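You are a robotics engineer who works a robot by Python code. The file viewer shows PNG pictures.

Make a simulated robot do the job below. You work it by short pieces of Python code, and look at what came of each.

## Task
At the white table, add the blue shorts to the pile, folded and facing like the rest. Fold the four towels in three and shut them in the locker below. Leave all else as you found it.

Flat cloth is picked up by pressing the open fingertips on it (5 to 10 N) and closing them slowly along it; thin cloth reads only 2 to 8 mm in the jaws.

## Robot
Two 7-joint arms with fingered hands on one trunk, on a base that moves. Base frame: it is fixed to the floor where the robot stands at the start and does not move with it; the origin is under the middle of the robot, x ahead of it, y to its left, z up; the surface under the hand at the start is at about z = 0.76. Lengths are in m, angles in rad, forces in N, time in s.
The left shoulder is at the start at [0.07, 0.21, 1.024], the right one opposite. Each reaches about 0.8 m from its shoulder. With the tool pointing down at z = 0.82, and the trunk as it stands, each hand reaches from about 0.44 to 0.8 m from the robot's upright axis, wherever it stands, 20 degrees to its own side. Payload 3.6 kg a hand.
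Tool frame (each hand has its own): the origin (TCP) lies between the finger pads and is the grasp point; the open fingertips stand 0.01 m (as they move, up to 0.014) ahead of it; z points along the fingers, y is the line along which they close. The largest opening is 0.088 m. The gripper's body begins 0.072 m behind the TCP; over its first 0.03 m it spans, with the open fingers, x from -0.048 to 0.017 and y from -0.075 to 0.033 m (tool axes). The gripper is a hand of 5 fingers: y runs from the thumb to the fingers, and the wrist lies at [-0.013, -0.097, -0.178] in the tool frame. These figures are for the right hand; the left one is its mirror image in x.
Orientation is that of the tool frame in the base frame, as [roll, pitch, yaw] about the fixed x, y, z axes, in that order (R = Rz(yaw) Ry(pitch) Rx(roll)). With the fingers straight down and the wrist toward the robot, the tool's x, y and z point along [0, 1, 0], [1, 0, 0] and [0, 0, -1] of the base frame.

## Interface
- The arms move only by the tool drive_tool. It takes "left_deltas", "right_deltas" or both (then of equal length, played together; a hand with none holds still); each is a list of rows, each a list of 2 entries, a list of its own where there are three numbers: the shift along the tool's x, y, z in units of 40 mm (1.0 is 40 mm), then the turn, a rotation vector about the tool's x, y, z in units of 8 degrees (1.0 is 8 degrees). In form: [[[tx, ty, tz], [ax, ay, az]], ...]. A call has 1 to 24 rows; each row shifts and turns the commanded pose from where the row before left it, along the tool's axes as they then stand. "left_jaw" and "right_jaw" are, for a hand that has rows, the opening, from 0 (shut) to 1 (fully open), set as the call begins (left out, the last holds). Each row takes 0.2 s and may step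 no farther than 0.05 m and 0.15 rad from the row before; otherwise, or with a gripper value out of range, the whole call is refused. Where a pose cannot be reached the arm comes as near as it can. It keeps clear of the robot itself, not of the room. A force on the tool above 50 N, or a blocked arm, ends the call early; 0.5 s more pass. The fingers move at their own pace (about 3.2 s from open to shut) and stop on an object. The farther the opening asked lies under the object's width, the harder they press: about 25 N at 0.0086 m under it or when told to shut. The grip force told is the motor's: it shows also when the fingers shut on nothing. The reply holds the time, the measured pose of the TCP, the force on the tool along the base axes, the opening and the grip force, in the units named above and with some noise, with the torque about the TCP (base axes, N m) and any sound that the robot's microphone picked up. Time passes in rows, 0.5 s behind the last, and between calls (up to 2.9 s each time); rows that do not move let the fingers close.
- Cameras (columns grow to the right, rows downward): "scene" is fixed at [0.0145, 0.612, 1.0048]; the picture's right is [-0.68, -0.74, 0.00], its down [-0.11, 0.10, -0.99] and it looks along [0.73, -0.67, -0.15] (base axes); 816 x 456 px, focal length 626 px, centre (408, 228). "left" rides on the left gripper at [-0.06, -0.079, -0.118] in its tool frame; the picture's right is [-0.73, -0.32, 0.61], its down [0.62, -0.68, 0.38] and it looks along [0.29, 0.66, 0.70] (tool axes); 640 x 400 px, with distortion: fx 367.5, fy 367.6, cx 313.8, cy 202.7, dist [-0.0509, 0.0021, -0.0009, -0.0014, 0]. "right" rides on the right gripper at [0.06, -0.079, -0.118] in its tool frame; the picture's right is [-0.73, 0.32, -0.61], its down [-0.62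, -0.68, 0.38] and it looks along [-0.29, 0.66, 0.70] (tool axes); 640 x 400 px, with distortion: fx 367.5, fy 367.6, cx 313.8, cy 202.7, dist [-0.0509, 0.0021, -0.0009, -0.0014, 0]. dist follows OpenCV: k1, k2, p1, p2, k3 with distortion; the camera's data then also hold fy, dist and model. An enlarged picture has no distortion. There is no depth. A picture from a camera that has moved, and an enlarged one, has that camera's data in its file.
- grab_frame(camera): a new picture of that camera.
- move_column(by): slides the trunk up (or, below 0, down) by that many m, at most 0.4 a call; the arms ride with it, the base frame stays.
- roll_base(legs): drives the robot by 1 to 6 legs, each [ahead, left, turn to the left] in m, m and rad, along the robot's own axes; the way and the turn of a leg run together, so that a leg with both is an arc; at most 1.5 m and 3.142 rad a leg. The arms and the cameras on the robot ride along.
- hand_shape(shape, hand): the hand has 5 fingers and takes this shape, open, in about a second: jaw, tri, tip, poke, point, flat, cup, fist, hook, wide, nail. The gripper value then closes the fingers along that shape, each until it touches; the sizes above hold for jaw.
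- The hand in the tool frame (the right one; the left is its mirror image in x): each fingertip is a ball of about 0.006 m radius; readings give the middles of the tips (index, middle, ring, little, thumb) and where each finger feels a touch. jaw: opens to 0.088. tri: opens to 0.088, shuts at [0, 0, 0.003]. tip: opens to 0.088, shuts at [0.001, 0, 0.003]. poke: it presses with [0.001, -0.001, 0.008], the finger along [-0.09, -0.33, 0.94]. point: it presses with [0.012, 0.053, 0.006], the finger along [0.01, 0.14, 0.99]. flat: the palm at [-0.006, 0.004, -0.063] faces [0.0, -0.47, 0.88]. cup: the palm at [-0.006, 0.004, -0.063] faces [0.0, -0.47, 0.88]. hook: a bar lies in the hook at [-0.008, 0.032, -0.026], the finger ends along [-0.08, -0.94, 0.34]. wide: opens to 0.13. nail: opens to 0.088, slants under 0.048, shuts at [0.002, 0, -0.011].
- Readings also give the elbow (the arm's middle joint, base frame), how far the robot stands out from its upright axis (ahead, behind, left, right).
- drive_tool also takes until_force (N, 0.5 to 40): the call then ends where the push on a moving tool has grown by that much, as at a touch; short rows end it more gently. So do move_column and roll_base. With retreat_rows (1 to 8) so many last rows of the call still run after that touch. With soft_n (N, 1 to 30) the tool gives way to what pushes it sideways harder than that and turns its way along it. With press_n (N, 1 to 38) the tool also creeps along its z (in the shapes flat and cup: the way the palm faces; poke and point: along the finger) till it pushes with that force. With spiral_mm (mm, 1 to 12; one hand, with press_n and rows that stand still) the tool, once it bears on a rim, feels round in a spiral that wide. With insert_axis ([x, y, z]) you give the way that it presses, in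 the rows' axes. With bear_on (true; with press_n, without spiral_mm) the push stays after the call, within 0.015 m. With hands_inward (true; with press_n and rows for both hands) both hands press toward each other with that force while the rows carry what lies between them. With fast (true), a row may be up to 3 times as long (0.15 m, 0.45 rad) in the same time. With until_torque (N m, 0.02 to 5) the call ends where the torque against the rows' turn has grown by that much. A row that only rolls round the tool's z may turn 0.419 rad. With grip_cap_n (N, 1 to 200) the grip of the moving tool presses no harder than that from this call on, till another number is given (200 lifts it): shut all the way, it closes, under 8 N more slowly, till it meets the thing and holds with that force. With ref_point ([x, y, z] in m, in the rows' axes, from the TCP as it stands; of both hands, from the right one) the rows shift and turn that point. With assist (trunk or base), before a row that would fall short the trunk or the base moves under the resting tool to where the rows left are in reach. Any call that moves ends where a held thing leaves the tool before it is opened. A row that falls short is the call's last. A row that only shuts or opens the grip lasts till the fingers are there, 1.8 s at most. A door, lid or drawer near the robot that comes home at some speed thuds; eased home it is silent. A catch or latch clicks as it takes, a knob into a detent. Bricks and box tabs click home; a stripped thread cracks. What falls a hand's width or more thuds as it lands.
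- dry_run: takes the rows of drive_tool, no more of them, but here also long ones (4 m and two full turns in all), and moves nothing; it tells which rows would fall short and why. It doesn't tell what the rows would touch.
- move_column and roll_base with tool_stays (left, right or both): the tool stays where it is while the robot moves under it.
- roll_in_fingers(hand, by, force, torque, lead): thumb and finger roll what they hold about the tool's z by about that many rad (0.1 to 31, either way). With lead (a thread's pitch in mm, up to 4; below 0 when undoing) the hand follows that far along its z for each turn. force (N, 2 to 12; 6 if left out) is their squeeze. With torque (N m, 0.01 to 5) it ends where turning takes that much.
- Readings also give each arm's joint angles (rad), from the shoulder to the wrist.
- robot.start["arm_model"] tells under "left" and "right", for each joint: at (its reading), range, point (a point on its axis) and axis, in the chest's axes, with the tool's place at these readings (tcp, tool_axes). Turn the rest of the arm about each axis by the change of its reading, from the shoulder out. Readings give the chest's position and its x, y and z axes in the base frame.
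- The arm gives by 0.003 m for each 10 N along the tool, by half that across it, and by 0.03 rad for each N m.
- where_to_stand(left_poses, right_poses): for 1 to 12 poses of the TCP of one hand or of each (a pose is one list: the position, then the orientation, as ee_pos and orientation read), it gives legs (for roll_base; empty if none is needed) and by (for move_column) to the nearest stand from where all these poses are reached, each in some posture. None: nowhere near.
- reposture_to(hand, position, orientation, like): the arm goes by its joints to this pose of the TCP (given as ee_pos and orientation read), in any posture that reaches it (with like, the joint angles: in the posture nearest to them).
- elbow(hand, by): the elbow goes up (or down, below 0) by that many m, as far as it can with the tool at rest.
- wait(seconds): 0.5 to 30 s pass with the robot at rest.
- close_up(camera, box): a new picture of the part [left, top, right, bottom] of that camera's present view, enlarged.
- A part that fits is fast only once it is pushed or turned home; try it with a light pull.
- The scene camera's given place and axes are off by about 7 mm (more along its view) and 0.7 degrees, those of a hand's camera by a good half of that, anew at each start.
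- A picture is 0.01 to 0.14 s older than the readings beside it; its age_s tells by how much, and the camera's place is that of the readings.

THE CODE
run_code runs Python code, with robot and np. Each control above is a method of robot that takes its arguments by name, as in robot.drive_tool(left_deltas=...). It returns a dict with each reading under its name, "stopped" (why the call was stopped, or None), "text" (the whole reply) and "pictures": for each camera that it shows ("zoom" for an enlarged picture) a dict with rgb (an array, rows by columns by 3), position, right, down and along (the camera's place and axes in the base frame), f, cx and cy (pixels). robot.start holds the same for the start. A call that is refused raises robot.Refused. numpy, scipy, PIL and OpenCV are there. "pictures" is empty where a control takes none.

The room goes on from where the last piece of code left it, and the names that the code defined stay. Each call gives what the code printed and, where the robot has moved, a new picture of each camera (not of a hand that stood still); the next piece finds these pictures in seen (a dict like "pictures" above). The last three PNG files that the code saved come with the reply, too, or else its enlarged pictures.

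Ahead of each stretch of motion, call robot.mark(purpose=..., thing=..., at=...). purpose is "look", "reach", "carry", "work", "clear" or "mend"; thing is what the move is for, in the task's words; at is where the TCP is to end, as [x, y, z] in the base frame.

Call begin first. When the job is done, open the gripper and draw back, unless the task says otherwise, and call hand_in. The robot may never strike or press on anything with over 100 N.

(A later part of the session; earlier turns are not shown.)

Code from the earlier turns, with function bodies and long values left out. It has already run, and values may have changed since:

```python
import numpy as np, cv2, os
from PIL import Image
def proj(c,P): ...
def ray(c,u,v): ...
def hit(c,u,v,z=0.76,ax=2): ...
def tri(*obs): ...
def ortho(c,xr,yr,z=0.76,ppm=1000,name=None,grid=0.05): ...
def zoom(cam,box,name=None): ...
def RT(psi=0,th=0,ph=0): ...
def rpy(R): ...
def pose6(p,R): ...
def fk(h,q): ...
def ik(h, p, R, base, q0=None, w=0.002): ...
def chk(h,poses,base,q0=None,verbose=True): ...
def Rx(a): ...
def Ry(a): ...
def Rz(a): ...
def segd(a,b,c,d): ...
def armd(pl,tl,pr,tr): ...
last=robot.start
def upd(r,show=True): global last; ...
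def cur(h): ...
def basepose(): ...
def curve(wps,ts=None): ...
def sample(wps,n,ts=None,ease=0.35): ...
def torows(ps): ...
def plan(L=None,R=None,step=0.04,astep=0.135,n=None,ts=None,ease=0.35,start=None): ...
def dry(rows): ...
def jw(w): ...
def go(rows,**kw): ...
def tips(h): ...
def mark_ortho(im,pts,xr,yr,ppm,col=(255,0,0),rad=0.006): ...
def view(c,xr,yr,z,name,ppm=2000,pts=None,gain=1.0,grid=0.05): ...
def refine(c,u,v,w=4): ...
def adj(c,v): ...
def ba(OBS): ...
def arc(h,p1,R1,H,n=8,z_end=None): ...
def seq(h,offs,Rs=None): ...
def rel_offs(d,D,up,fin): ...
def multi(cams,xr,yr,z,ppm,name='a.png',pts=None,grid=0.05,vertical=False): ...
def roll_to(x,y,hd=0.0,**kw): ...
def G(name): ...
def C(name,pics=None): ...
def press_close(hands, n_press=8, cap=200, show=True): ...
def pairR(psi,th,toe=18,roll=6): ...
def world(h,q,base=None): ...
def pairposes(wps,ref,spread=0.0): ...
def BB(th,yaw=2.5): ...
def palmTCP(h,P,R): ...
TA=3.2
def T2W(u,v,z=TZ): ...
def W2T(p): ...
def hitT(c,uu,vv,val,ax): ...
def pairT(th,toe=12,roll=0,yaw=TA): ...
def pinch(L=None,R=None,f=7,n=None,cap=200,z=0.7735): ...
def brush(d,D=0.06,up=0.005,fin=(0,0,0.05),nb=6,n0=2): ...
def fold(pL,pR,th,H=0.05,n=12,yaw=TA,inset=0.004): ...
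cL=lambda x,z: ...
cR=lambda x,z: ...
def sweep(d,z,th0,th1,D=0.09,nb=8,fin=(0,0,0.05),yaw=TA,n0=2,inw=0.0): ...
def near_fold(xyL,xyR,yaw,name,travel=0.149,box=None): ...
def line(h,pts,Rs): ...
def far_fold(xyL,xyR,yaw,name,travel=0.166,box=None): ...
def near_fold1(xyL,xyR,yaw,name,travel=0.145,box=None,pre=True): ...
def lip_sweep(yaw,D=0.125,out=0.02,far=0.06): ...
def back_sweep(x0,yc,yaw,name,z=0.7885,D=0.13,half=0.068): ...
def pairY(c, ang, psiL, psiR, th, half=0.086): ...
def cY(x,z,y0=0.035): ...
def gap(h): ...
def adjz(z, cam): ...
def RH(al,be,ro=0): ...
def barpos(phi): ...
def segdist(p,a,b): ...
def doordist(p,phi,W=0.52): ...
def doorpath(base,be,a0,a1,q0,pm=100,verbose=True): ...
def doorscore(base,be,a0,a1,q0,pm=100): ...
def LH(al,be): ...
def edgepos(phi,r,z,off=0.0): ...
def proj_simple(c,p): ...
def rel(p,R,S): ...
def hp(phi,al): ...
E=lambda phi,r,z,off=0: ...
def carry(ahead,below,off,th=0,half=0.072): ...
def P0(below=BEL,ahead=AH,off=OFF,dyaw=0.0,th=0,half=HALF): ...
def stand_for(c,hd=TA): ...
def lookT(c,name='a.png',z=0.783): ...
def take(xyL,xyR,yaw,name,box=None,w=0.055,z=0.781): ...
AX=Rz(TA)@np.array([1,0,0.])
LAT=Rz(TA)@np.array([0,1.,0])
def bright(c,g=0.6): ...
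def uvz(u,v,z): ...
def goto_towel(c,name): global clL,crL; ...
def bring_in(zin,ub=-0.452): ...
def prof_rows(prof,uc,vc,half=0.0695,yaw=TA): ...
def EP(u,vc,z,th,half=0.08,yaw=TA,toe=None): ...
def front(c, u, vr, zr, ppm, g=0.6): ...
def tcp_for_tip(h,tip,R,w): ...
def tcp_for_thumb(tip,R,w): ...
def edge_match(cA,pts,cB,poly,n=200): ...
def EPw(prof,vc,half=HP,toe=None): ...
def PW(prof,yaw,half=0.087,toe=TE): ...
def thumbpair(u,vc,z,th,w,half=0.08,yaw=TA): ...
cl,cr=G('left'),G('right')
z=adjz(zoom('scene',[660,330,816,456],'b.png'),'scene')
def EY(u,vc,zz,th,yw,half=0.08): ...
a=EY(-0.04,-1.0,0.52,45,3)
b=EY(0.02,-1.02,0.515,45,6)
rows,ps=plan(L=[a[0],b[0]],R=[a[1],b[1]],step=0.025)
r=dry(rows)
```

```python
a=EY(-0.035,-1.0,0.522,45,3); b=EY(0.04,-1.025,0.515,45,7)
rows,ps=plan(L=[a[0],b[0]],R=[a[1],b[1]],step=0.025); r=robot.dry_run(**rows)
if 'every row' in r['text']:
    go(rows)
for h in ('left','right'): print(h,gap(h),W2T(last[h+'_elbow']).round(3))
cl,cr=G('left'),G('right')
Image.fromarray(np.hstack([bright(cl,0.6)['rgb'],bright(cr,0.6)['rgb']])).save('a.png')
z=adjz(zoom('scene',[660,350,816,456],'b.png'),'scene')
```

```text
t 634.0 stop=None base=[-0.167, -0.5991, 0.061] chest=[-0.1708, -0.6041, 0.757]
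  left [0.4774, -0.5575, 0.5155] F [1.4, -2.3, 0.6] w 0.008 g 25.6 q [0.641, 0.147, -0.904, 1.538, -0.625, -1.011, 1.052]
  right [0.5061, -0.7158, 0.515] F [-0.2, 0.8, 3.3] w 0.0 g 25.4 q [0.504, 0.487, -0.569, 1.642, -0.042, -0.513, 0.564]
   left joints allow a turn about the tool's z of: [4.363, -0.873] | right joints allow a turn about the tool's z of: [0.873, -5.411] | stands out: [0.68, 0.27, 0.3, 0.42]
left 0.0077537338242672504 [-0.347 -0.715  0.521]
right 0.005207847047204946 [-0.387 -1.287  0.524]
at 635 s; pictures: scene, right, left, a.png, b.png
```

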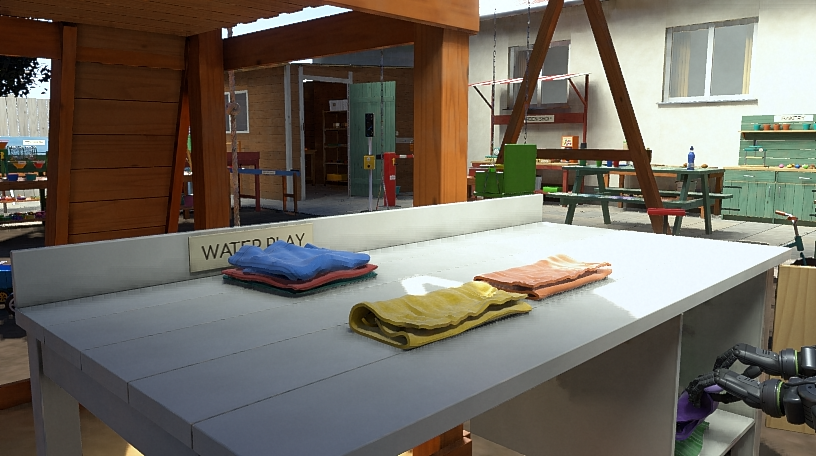

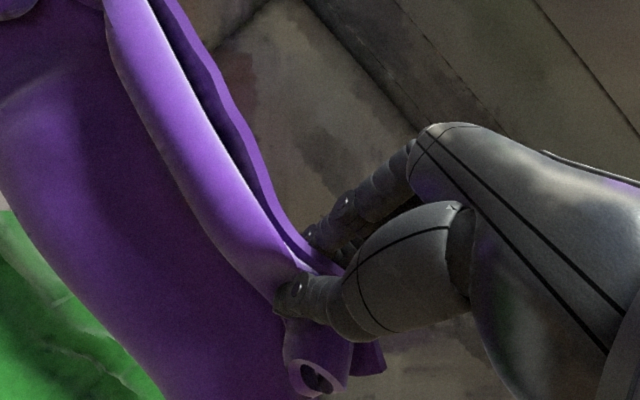

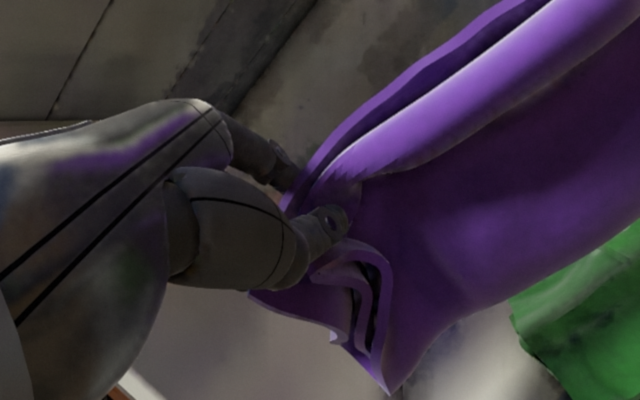

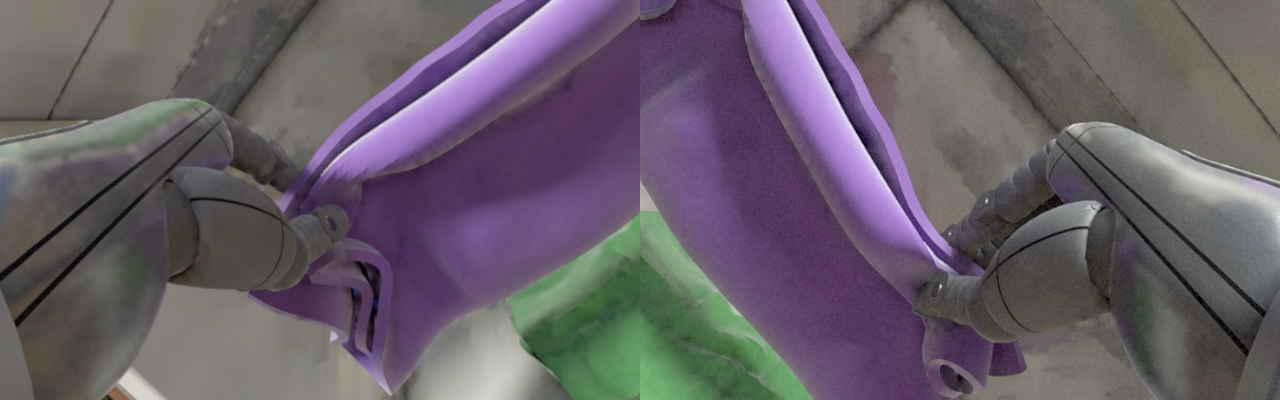

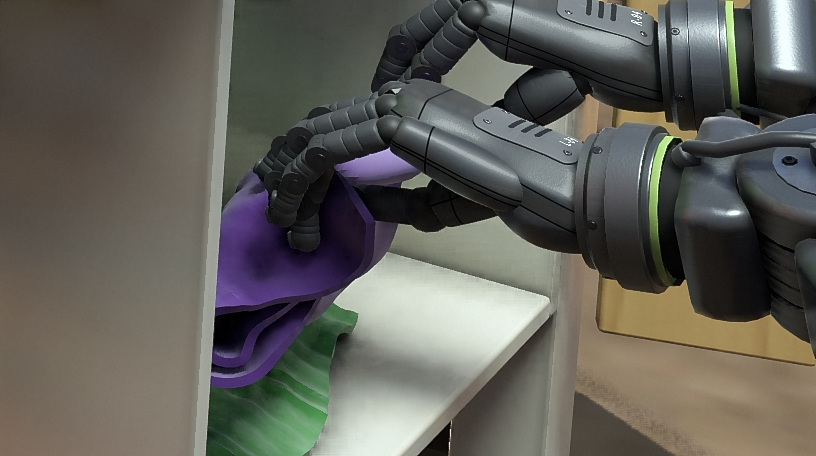

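```python
p,e=tri((cl,388,393),(z,228,385)); print('purple far-left',W2T(p).round(3),np.round(e,4))
for a,b in [(510,302),(520,345),(568,400),(575,262),(638,225)]: print('green L',(a,b),hitT(cl,a,b,0.382,2).round(3))
for a,b in [(0,212),(12,212)]: print('green R',(a,b),hitT(cr,a,b,0.382,2).round(3))
# silhouette of purple far fold in both hand cameras, cut by planes
for c,pp in ((cl,[(450,330),(520,290),(600,245)]),(cr,[(12,212),(60,280),(110,335),(160,392)])):
    for a,b in pp: print([hitT(c,a,b,zz,2).round(3).tolist() for zz in (0.45,0.44,0.43)])
print(W2T(cur('left')[0]).round(3),W2T(cur('right')[0]).round(3))
```

```text
purple far-left [ 0.055 -0.908  0.446] [0.001 0.001]
green L (510, 302) [ 0.162 -0.967  0.382]
green L (520, 345) [ 0.118 -0.958  0.382]
green L (568, 400) [ 0.064 -0.965  0.382]
green L (575, 262) [ 0.15  -1.017  0.382]
green L (638, 225) [ 0.138 -1.057  0.382]
green R (0, 212) [ 0.136 -0.962  0.382]
green R (12, 212) [ 0.146 -0.963  0.382]
[[0.059, -0.953, 0.45], [0.077, -0.947, 0.44], [0.096, -0.941, 0.43]]
[[0.048, -0.989, 0.45], [0.065, -0.988, 0.44], [0.083, -0.986, 0.43]]
[[0.037, -1.022, 0.45], [0.053, -1.024, 0.44], [0.069, -1.026, 0.43]]
[[0.037, -1.015, 0.45], [0.053, -1.007, 0.44], [0.069, -0.999, 0.43]]
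[[0.031, -1.046, 0.45], [0.046, -1.042, 0.44], [0.061, -1.039, 0.43]]
[[0.03, -1.072, 0.45], [0.045, -1.072, 0.44], [0.061, -1.071, 0.43]]
[[0.028, -1.099, 0.45], [0.043, -1.102, 0.44], [0.058, -1.104, 0.43]]
[ 0.031 -0.946  0.516] [ 0.05  -1.105  0.515]
at 635 s; pictures: none, as the robot has not moved
```

```python
upd(robot.elbow(hand='right',by=-0.025),False)
e=W2T(last['right_elbow']); print('elbow',e.round(3),last['stands out'])
if e[1]>-1.26:
    upd(robot.roll_base(legs=[[0.06,-0.052,0.0]]))
for h in ('left','right'): print(h,gap(h),W2T(cur(h)[0]).round(3),W2T(last[h+'_elbow']).round(3))
cl,cr=G('left'),G('right')
Image.fromarray(np.hstack([bright(cl,0.6)['rgb'],bright(cr,0.6)['rgb']])).save('a.png')
z=adjz(zoom('scene',[660,350,816,456],'b.png'),'scene')
```

```text
elbow [-0.398 -1.256  0.503] [0.68, 0.27, 0.3, 0.38]
t 637.6 stop=None base=[-0.1038, -0.6457, 0.062] chest=[-0.1018, -0.6445, 0.7562]
  left [0.5413, -0.6058, 0.5123] F [1.8, -2.6, 0.3] w 0.008 g 24.8 q [0.642, 0.138, -0.911, 1.546, -0.635, -1.028, 1.042]
  right [0.5691, -0.7641, 0.5119] F [0.0, 1.2, 3.0] w 0.0 g 24.7 q [0.419, 0.377, -0.391, 1.665, 0.112, -0.518, 0.255]
   stands out: [0.68, 0.27, 0.3, 0.38]
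left 0.008533874451744368 [ 0.092 -0.997  0.512] [-0.287 -0.769  0.521]
right 0.005207847047204946 [ 0.111 -1.157  0.512] [-0.342 -1.312  0.503]
at 638 s; pictures: scene, right, left, a.png, b.png
```

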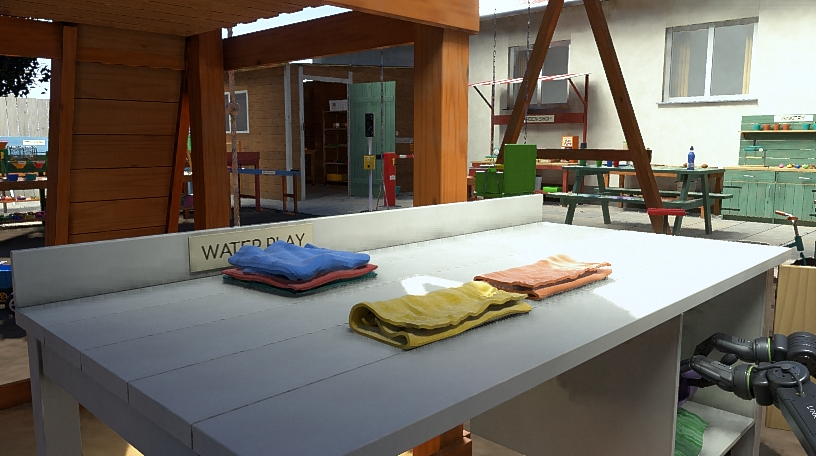

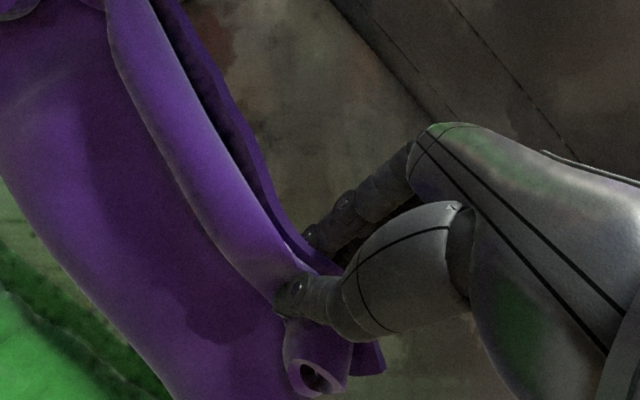

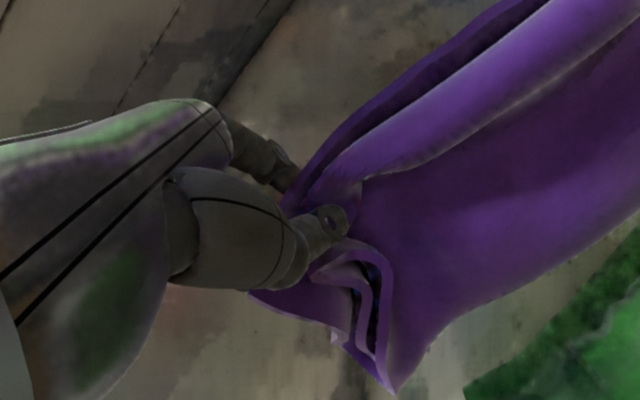

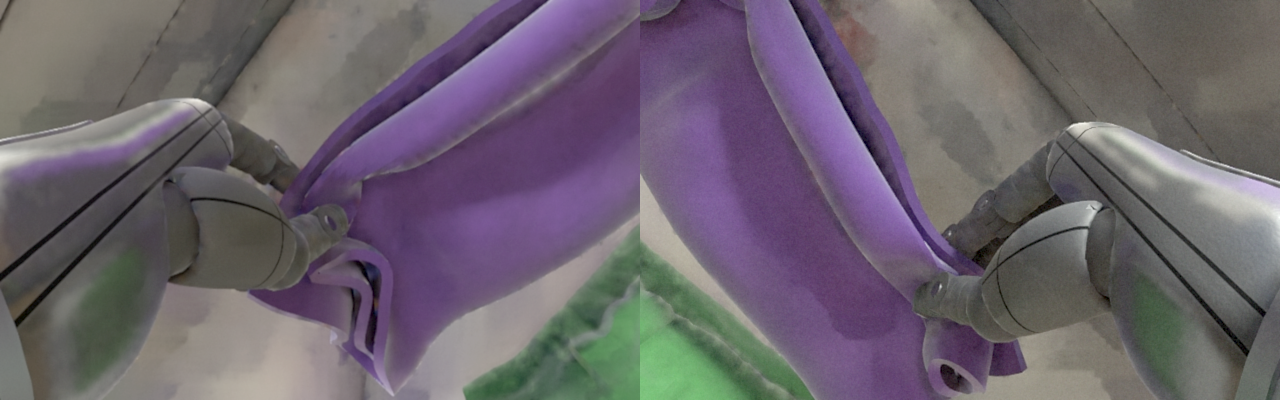

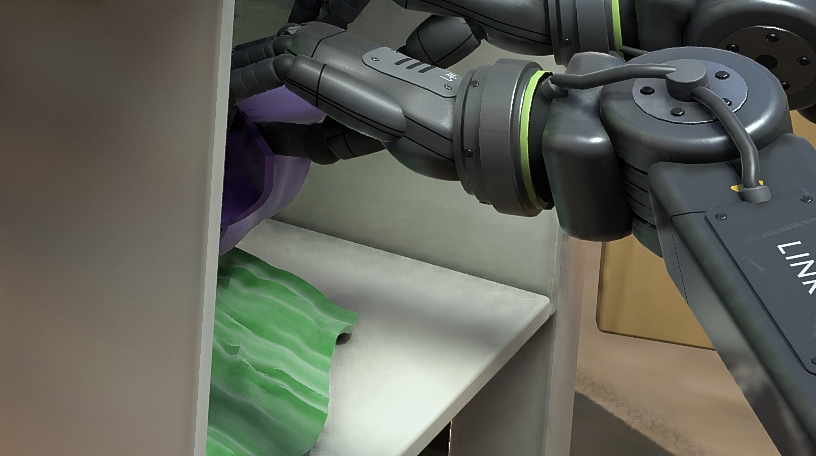

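```python
for a,b in [(466,388),(520,350),(580,290),(638,230)]: print('green far L',(a,b),hitT(cl,a,b,0.378,2).round(3))
for a,b in [(2,245),(60,300),(120,355),(168,398)]: print('green far R',(a,b),hitT(cr,a,b,0.378,2).round(3))
def EYW(prof,vc,yw,half=0.08,u0=0.125):
    w=[EY(u,vc+np.tan(np.radians(yw))*(u-u0),zz,th,yw,half) for u,zz,th in prof]; return dict(L=[a[0] for a in w],R=[a[1] for a in w])
prof=[(0.135,0.505,48),(0.152,0.478,50),(0.138,0.455,52),(0.112,0.432,54),(0.097,0.405,55)]
rows,ps=plan(**EYW(prof,-1.078,8),step=0.012); r=dry(rows)
```

```text
green far L (466, 388) [ 0.177 -0.964  0.378]
green far L (520, 350) [ 0.176 -1.008  0.378]
green far L (580, 290) [ 0.186 -1.058  0.378]
green far L (638, 230) [ 0.196 -1.107  0.378]
green far R (2, 245) [ 0.176 -1.039  0.378]
green far R (60, 300) [ 0.182 -1.084  0.378]
green far R (120, 355) [ 0.187 -1.134  0.378]
green far R (168, 398) [ 0.192 -1.175  0.378]
dry 17 every row is in reach
left fingertips at the last pose, as now bent (base frame): [[0.555, -0.618, 0.429], [0.536, -0.603, 0.407], [0.539, -0.591, 0.421], [0.531, -0.58, 0.43], [0.538, -0.624, 0.42]]
right fingertips at the last pose, as now bent (base frame): [[0.569, -0.762, 0.409], [0.572, -0.776, 0.409], [0.569, -0.792, 0.409], [0.567, -0.805, 0.419], [0.561, -0.77, 0.396]]
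at 638 s; pictures: scene
```

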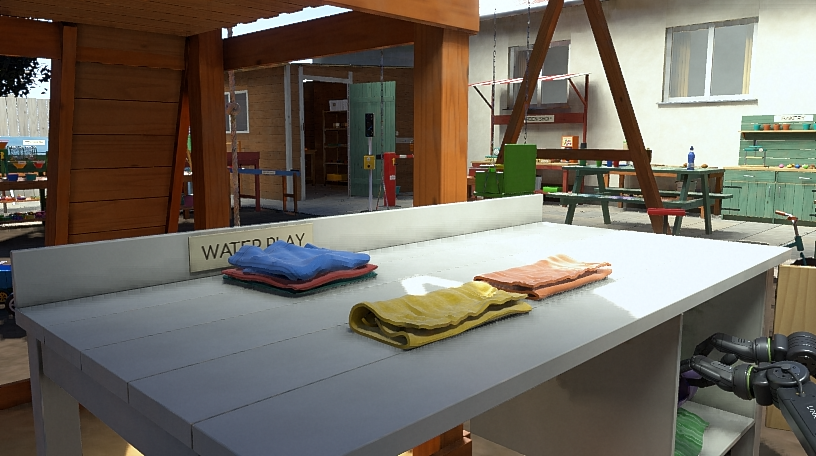

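```python
prof=[(0.135,0.503,49),(0.150,0.478,52),(0.143,0.458,54)]
rows,ps=plan(**EYW(prof,-1.078,7),step=0.012)
go(rows)
def look3(box=[660,350,816,456]):
    global cl,cr,z
    cl,cr=G('left'),G('right')
    Image.fromarray(np.hstack([bright(cl,0.6)['rgb'],bright(cr,0.6)['rgb']])).save('a.png')
    z=adjz(zoom('scene',box,'b.png'),'scene')
    for h in ('left','right'): print(h,round(gap(h),4),W2T(cur(h)[0]).round(3),W2T(last[h+'_elbow']).round(3))
look3()
```

```text
t 641.4 stop=None base=[-0.1036, -0.6458, 0.062] chest=[-0.1016, -0.6445, 0.7562]
  left [0.5805, -0.6033, 0.4607] F [1.9, -2.1, 1.1] w 0.0084 g 25.2 q [0.653, 0.061, -0.944, 1.166, -1.059, -0.813, 1.471]
  right [0.6096, -0.7605, 0.4614] F [-0.3, 0.2, 3.7] w 0.0 g 25.0 q [0.447, 0.241, -0.344, 1.286, 0.01, -0.07, 0.201]
   left joints allow a turn about the tool's z of: [1.745, -0.698] | right joints allow a turn about the tool's z of: [0.349, -5.236] | stands out: [0.72, 0.27, 0.28, 0.34]
left 0.0075 [ 0.131 -0.997  0.461] [-0.285 -0.793  0.522]
right 0.0036 [ 0.151 -1.156  0.461] [-0.33  -1.273  0.498]
at 642 s; pictures: scene, right, left, a.png, b.png
```

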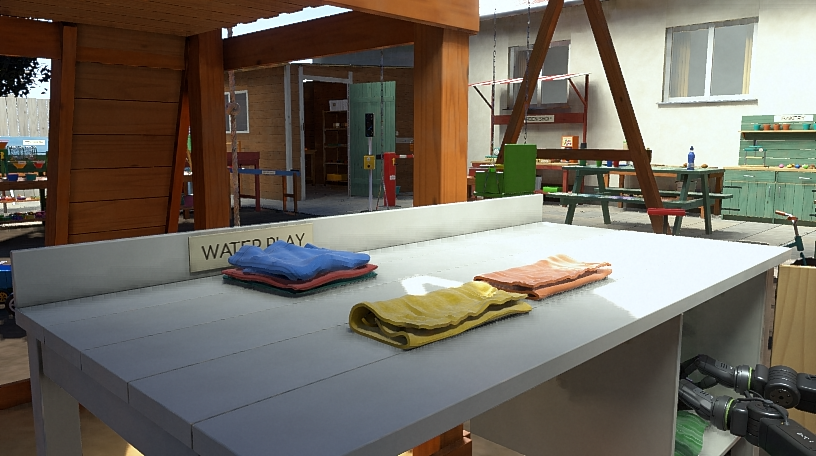

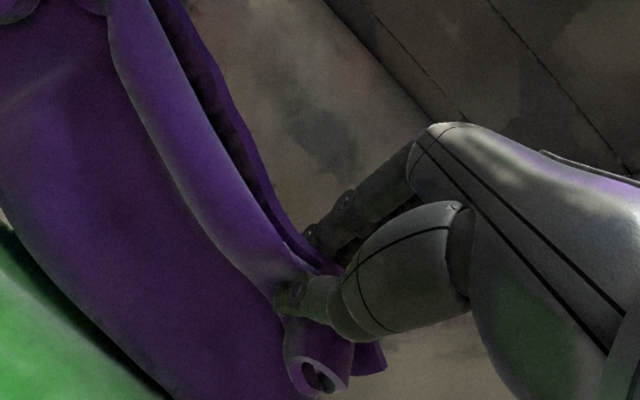

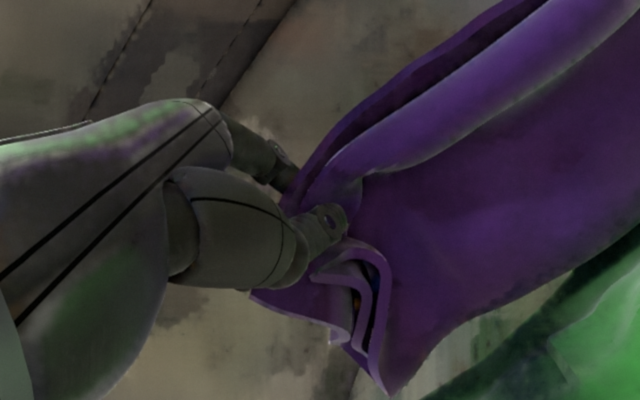

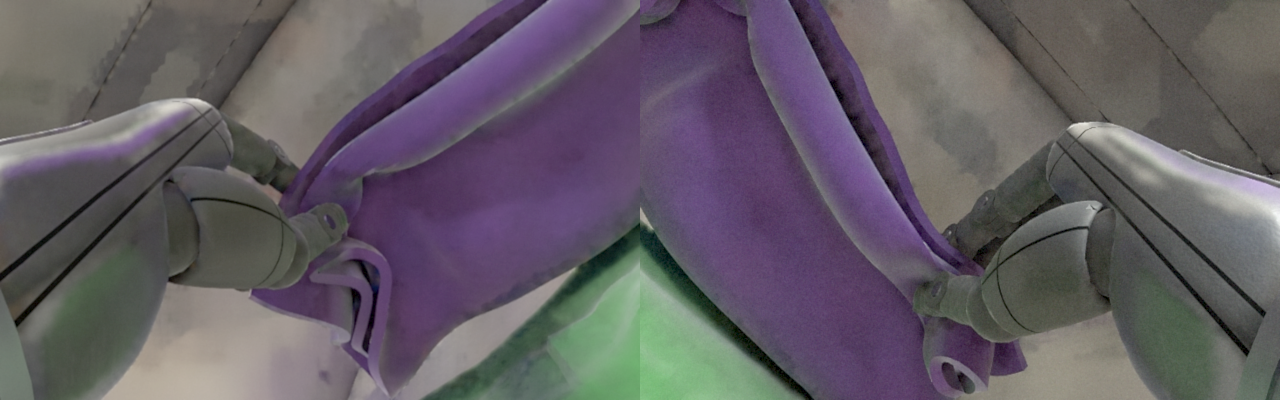

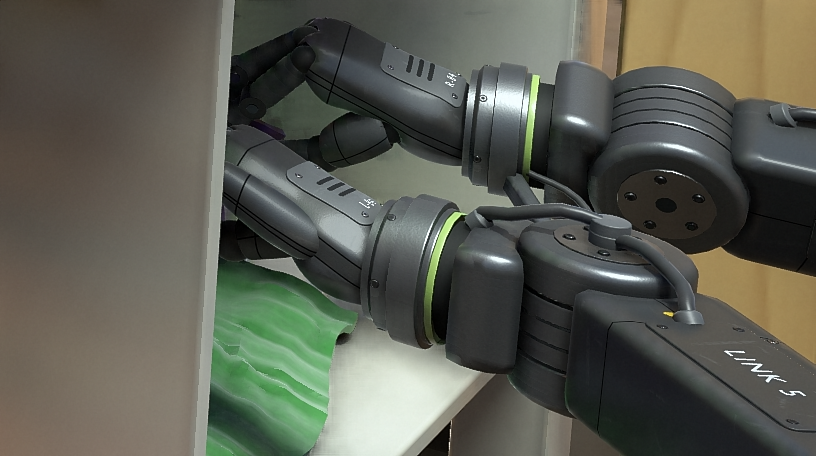

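```python
prof=[(0.120,0.440,55),(0.102,0.420,55),(0.094,0.404,55)]
rows,ps=plan(**EYW(prof,-1.078,7),step=0.011)
r=robot.dry_run(**rows); print(r['text'][:100])
go(rows); look3()
```

```text
every row is in reach
left fingertips at the last pose, as now bent (base frame): [[0.555, -0.617, 0
t 643.9 stop=None base=[-0.1036, -0.6458, 0.062] chest=[-0.1019, -0.6445, 0.7562]
  left [0.5342, -0.6114, 0.4044] F [1.9, -2.1, 1.1] w 0.0084 g 25.1 q [0.531, 0.07, -1.007, 1.159, -1.241, -0.88, 1.641]
  right [0.5617, -0.7682, 0.4041] F [0.1, 0.5, 3.8] w 0.0 g 25.1 q [0.265, 0.204, -0.267, 1.314, -0.037, 0.075, 0.155]
   left joints allow a turn about the tool's z of: [1.92, -0.698] | right joints allow a turn about the tool's z of: [0.349, -5.061] | stands out: [0.67, 0.27, 0.28, 0.33]
left 0.0075 [ 0.084 -1.003  0.404] [-0.316 -0.793  0.499]
right 0.0036 [ 0.103 -1.161  0.404] [-0.377 -1.264  0.472]
at 644 s; pictures: scene, right, left, a.png, b.png
```

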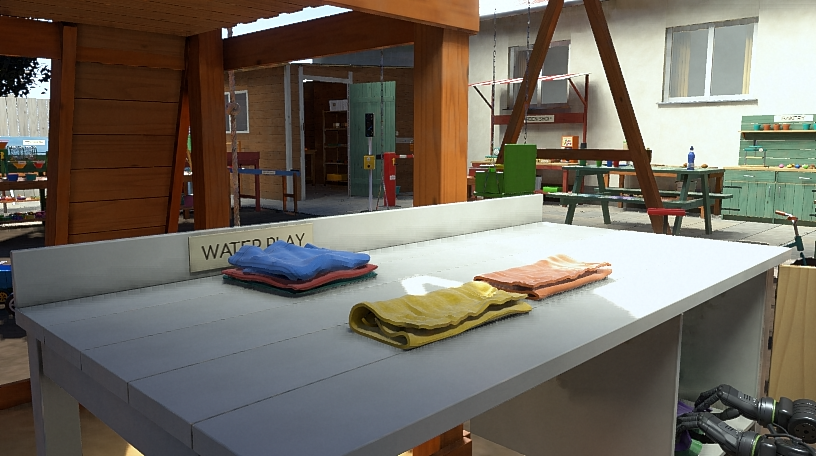

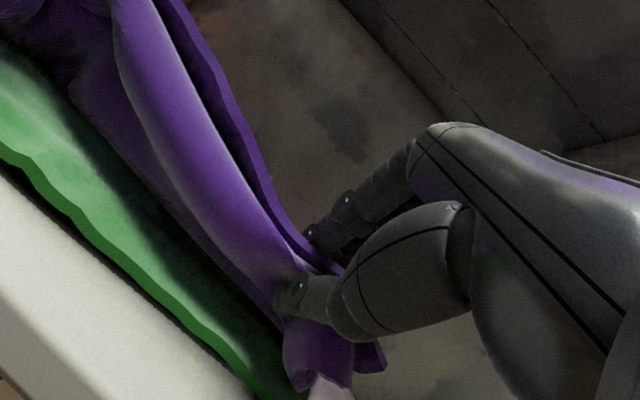

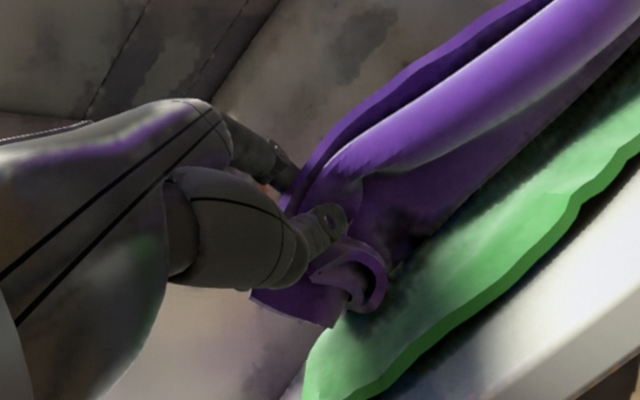

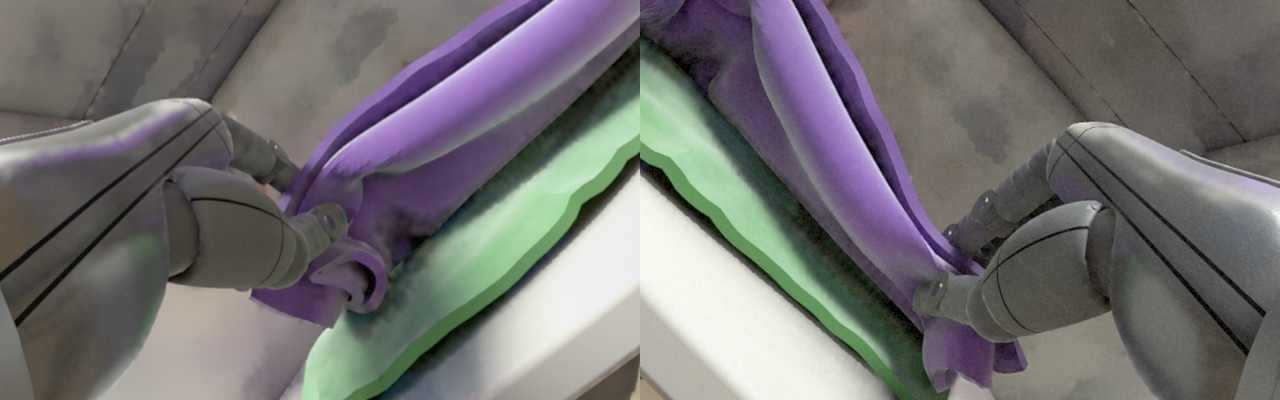

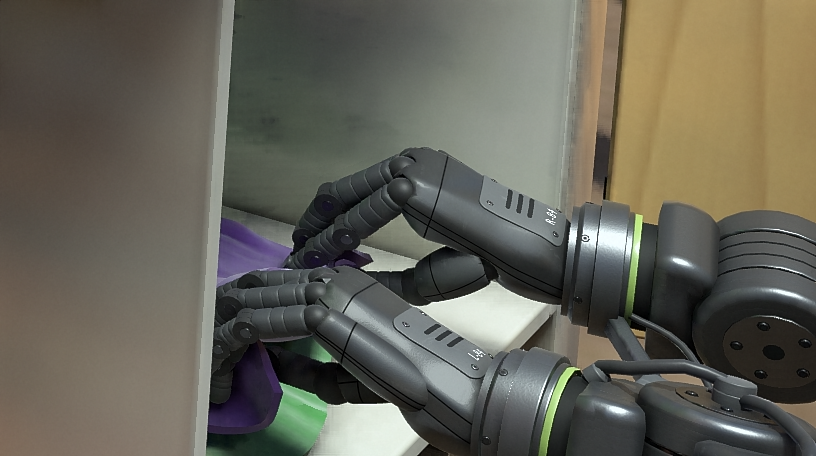

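```python
def release_edge(wmax=0.06,back=0.05,dz=0.0,k0=6,n=14,yw=7):
    rows={}
    ax=Rz(TA+yw)@np.array([1.,0,0])
    for h in ('left','right'):
        p,R=cur(h); th=p+R@np.array([0,-0.009,0.003]); ps=[(p,R)]
        for k in range(1,n+1):
            w=max(0.006,min(wmax,0.0055*k)); s=max(0,(k-k0)/(n-k0))
            T=th-ax*(back*s**1.3+0.004*min(1,k/k0))+np.array([0,0,dz*min(1,k/k0)])
            ps.append((T-R@np.array([0,-(w/2+0.006),0.003]),R))
        rows[h+'_deltas']=torows(ps)
    return rows,ps[-1][0]
for h in ('left','right'): print(h,np.array([W2T(t) for t in tips(h)]).round(3))
rows,pe=release_edge(dz=-0.004)
robot.mark(purpose='clear',thing='purple towel',at=[float(x) for x in pe])
r=go(rows,left_jaw=jw(0.06),right_jaw=jw(0.06)); look3()
for h in ('left','right'): print(h,np.array([W2T(t) for t in tips(h)]).round(3))
```

```text
left [[ 0.105 -1.009  0.425]
 [ 0.088 -0.994  0.404]
 [ 0.091 -0.981  0.418]
 [ 0.084 -0.97   0.426]
 [ 0.088 -1.015  0.418]]
right [[ 0.108 -1.155  0.405]
 [ 0.111 -1.168  0.405]
 [ 0.106 -1.184  0.406]
 [ 0.103 -1.197  0.415]
 [ 0.099 -1.161  0.394]]
t 648.0 stop=None base=[-0.1036, -0.6458, 0.062] chest=[-0.1021, -0.6445, 0.7564]
  left [0.4967, -0.6236, 0.4219] F [2.1, -1.8, 1.1] w 0.0605 g 0.1 q [0.454, 0.108, -1.023, 1.367, -1.19, -0.962, 1.499]
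  right [0.5228, -0.7706, 0.422] F [0.1, 0.2, 3.7] w 0.0575 g 0.0 q [0.129, 0.232, -0.239, 1.55, -0.038, -0.024, 0.152]
   left joints allow a turn about the tool's z of: [2.269, -0.524] | right joints allow a turn about the tool's z of: [0.349, -4.538] | stands out: [0.65, 0.27, 0.29, 0.34]
left 0.0607 [ 0.046 -1.013  0.422] [-0.337 -0.78   0.487]
right 0.061 [ 0.064 -1.161  0.422] [-0.418 -1.274  0.462]
left [[ 0.07  -1.021  0.448]
 [ 0.069 -1.007  0.45 ]
 [ 0.067 -0.994  0.454]
 [ 0.059 -0.982  0.463]
 [ 0.027 -1.009  0.391]]
right [[ 0.085 -1.147  0.449]
 [ 0.087 -1.161  0.451]
 [ 0.089 -1.174  0.454]
 [ 0.083 -1.187  0.464]
 [ 0.047 -1.17   0.391]]
at 648 s; pictures: scene, right, left, a.png, b.png
```

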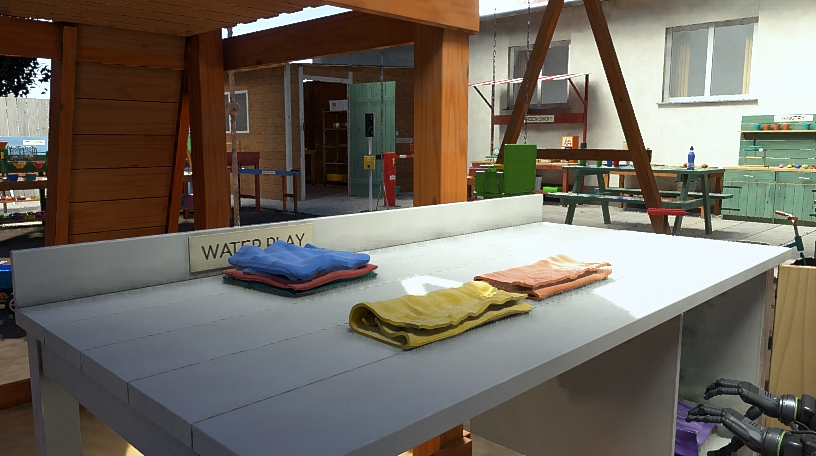

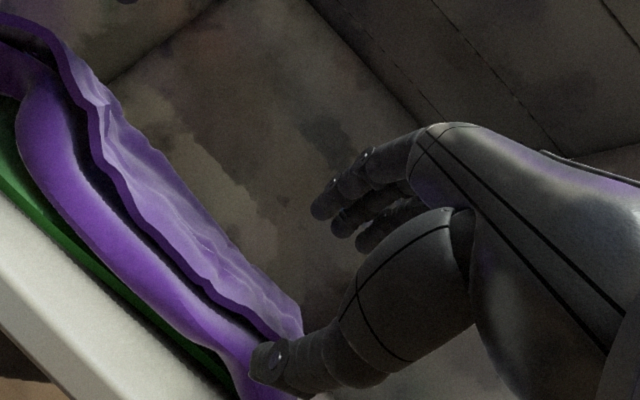

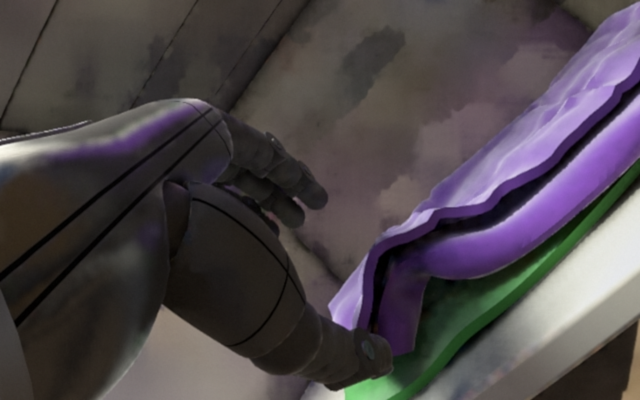

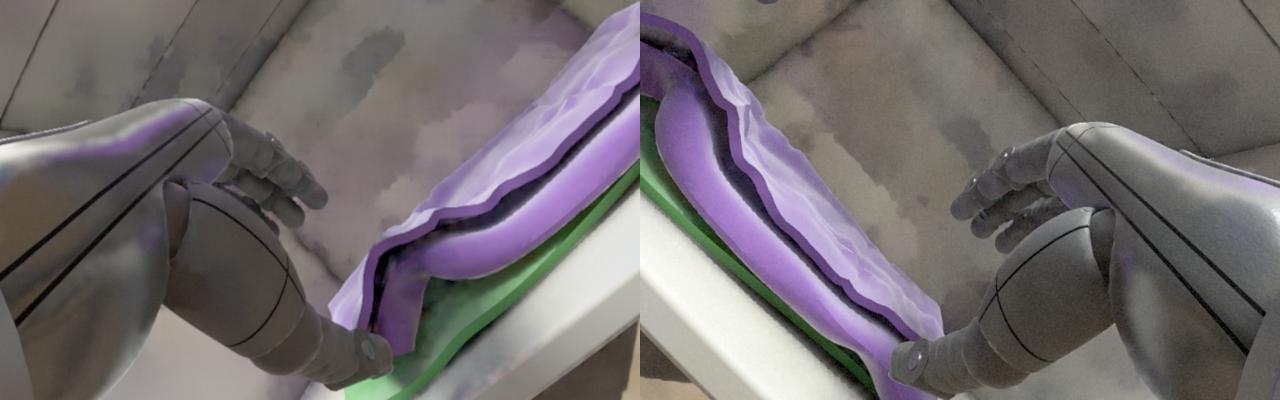

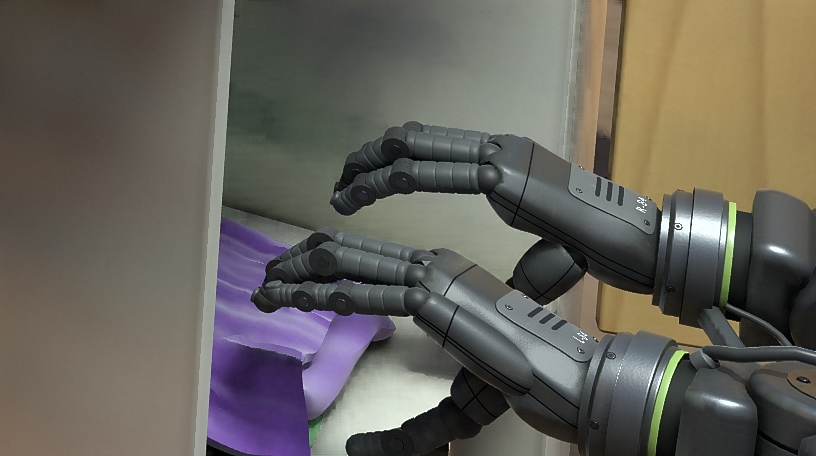

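```python
zl=adjz(zoom('left',[300,170,540,400]),'left'); zr=adjz(zoom('right',[0,0,200,200]),'right')
a=bright(zl,0.55)['rgb']; b=bright(zr,0.55)['rgb']; print(a.shape,b.shape)
H=max(a.shape[0],b.shape[0]); pad=lambda x:np.pad(x,((0,H-x.shape[0]),(0,0),(0,0)))
Image.fromarray(np.hstack([pad(a),pad(b)])).save('a.png')
Image.fromarray(np.vstack([front(cl,0.07,(-0.92,-1.22),(0.34,0.46),3000),front(cr,0.07,(-0.92,-1.22),(0.34,0.46),3000)])).save('b.png')
z=adjz(zoom('scene',[670,390,740,456],'c.png'),'scene')
```

```text
(397, 640, 3) (397, 640, 3)
at 648 s; pictures: a.png, b.png, c.png
```

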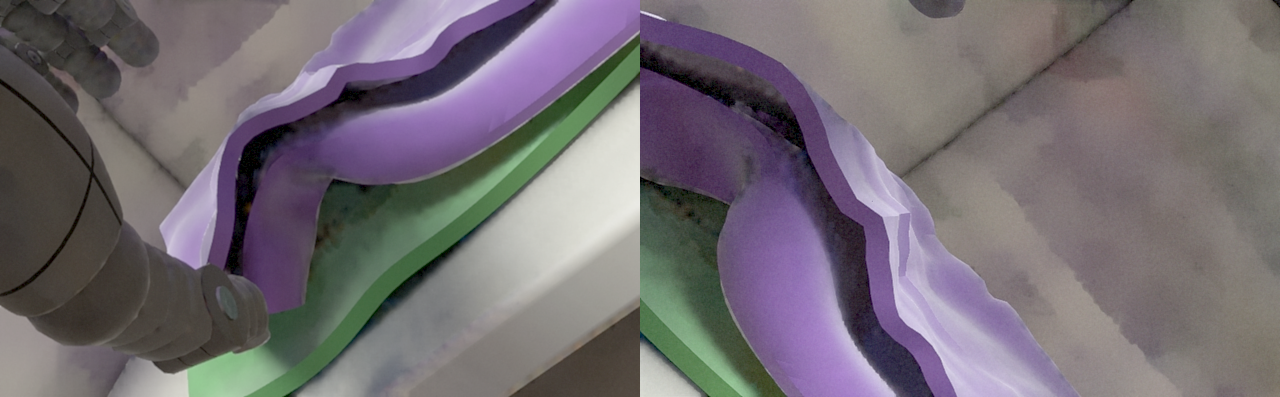

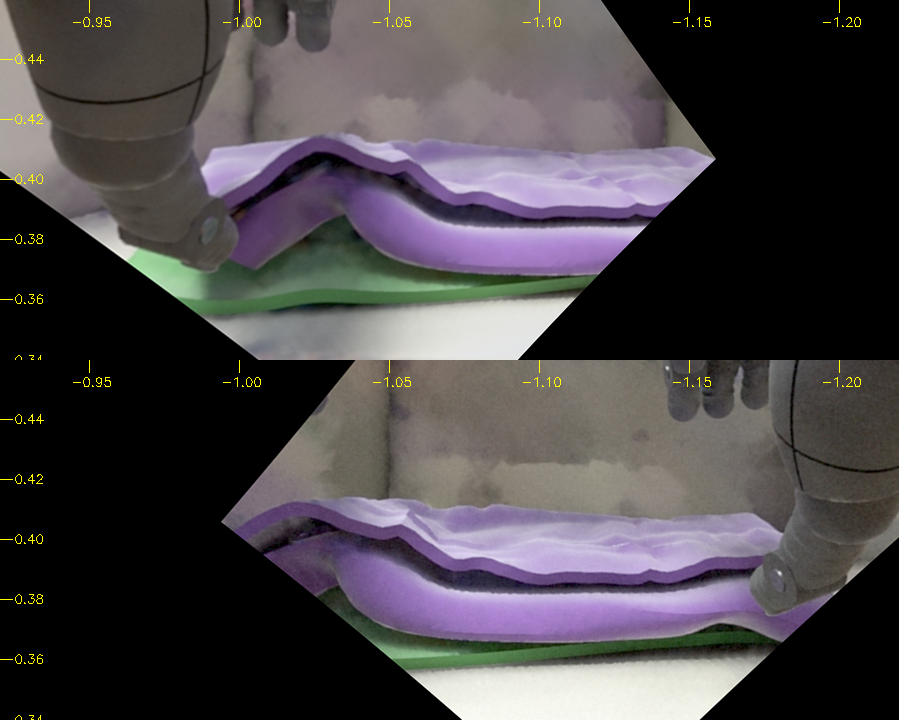

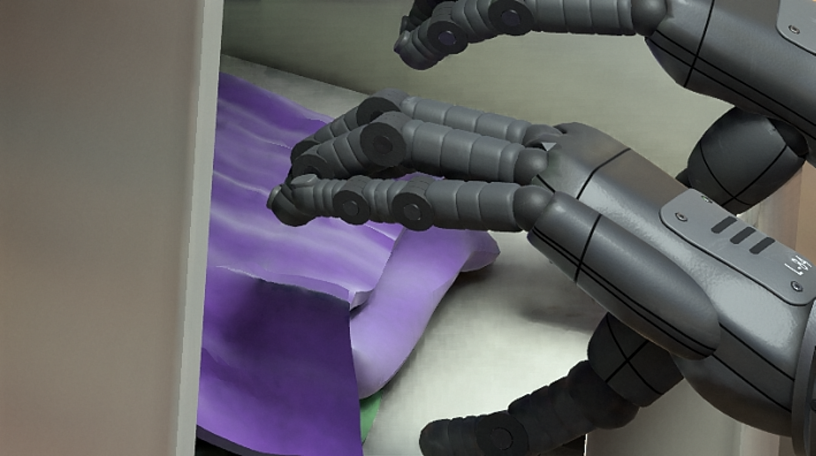

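```python
p,e=tri((zl,331,178),(zr,91,203)); print('kink under',W2T(p).round(3),np.round(e,4)); K=W2T(p)
p,e=tri((zl,345,72),(zr,228,218)); print('flap notch',W2T(p).round(3),np.round(e,4))
for n,(a,b) in dict(corner=(302,308),greenedge=(370,275),g2=(500,180)).items():
    print(n,[hitT(zl,a,b,zz,2).round(3).tolist() for zz in (0.38,0.375,0.37)])
for (a,b) in [(500,135),(600,65)]: print('fold bottom',[hitT(zl,a,b,zz,2).round(3).tolist() for zz in (0.385,0.38,0.375)])
```

```text
kink under [ 0.066 -1.035  0.388] [0.002 0.002]
flap notch [ 0.06  -1.057  0.405] [0.001 0.001]
corner [[0.037, -1.018, 0.38], [0.053, -1.011, 0.375], [0.069, -1.004, 0.37]]
greenedge [[0.027, -1.037, 0.38], [0.042, -1.032, 0.375], [0.056, -1.028, 0.37]]
g2 [[0.023, -1.065, 0.38], [0.037, -1.064, 0.375], [0.051, -1.063, 0.37]]
fold bottom [[0.023, -1.07, 0.385], [0.04, -1.07, 0.38], [0.056, -1.07, 0.375]]
fold bottom [[0.018, -1.087, 0.385], [0.034, -1.089, 0.38], [0.049, -1.091, 0.375]]
at 648 s; pictures: none, as the robot has not moved
```

```python
pl,Rl=cur('left'); pr,Rr=cur('right'); o=np.array(last['left_fingertips'][4])
L=[(T2W(*t)-Rl@o,Rl) for t in [(0.034,-1.022,0.420),(0.066,-1.045,0.424),(0.074,-1.044,0.400),(0.073,-1.02,0.396),(0.070,-0.985,0.395),(0.066,-0.965,0.402),(0.04,-0.96,0.43)]]
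R=[(pr+AX*(-0.05)+LAT*(-0.012)+[0,0,0.015],Rr),(pr+AX*(-0.08)+LAT*(-0.014)+[0,0,0.04],Rr)]
rows,ps=plan(L=L,R=R,n=20,ease=0.15)
print(np.array([W2T(p+r@o) for p,r in ps['left']]).round(3)); r=dry(rows)
if 'every row' in r['text']:
    robot.mark(purpose='mend',thing='purple towel',at=[float(x) for x in L[-1][0]])
    go(rows); look3()
    Image.fromarray(np.vstack([front(cl,0.06,(-0.92,-1.24),(0.34,0.46),3000),front(cr,0.06,(-0.92,-1.24),(0.34,0.46),3000)])).save('c.png')
```

```text
[[ 0.027 -1.009  0.391]
 [ 0.027 -1.012  0.402]
 [ 0.03  -1.016  0.413]
 [ 0.033 -1.021  0.419]
 [ 0.038 -1.026  0.421]
 [ 0.048 -1.035  0.423]
 [ 0.059 -1.042  0.424]
 [ 0.067 -1.045  0.424]
 [ 0.071 -1.045  0.412]
 [ 0.074 -1.044  0.4  ]
 [ 0.074 -1.036  0.398]
 [ 0.073 -1.022  0.396]
 [ 0.072 -1.01   0.396]
 [ 0.071 -0.998  0.395]
 [ 0.07  -0.987  0.395]
 [ 0.069 -0.975  0.397]
 [ 0.067 -0.966  0.401]
 [ 0.062 -0.963  0.406]
 [ 0.056 -0.962  0.413]
 [ 0.049 -0.961  0.421]
 [ 0.04  -0.96   0.43 ]]
dry 20 every row is in reach
left fingertips at the last pose, as now bent (base frame): [[0.531, -0.581, 0.488], [0.53, -0.567, 0.49], [0.527, -0.554, 0.493], [0.518, -0.543, 0.503], [0.487, -0.571, 0.43]]
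right fingertips at the last pose, as now bent (base frame): [[0.463, -0.774, 0.488], [0.467, -0.787, 0.49], [0.469, -0.801, 0.493], [0.464, -0.814, 0.503], [0.426, -0.798, 0.43]]
t 652.4 stop=None base=[-0.1036, -0.6458, 0.062] chest=[-0.1024, -0.6444, 0.7563]
  left [0.5073, -0.5738, 0.4613] F [2.1, -1.5, 1.9] w 0.0605 g 0.0 q [0.504, 0.271, -1.011, 1.555, -1.012, -0.965, 1.395]
  right [0.4435, -0.7887, 0.4608] F [0.2, -0.3, 4.0] w 0.0575 g 0.0 q [-0.131, 0.309, -0.171, 1.953, -0.026, -0.168, 0.162]
   left joints allow a turn about the tool's z of: [2.094, -1.047] | right joints allow a turn about the tool's z of: [0.349, -1.745] | stands out: [0.65, 0.27, 0.34, 0.36]
left 0.0607 [ 0.06  -0.964  0.461] [-0.325 -0.731  0.499]
right 0.061 [-0.016 -1.175  0.461] [-0.494 -1.298  0.461]
at 652 s; pictures: scene, right, left, a.png, b.png, c.png
```

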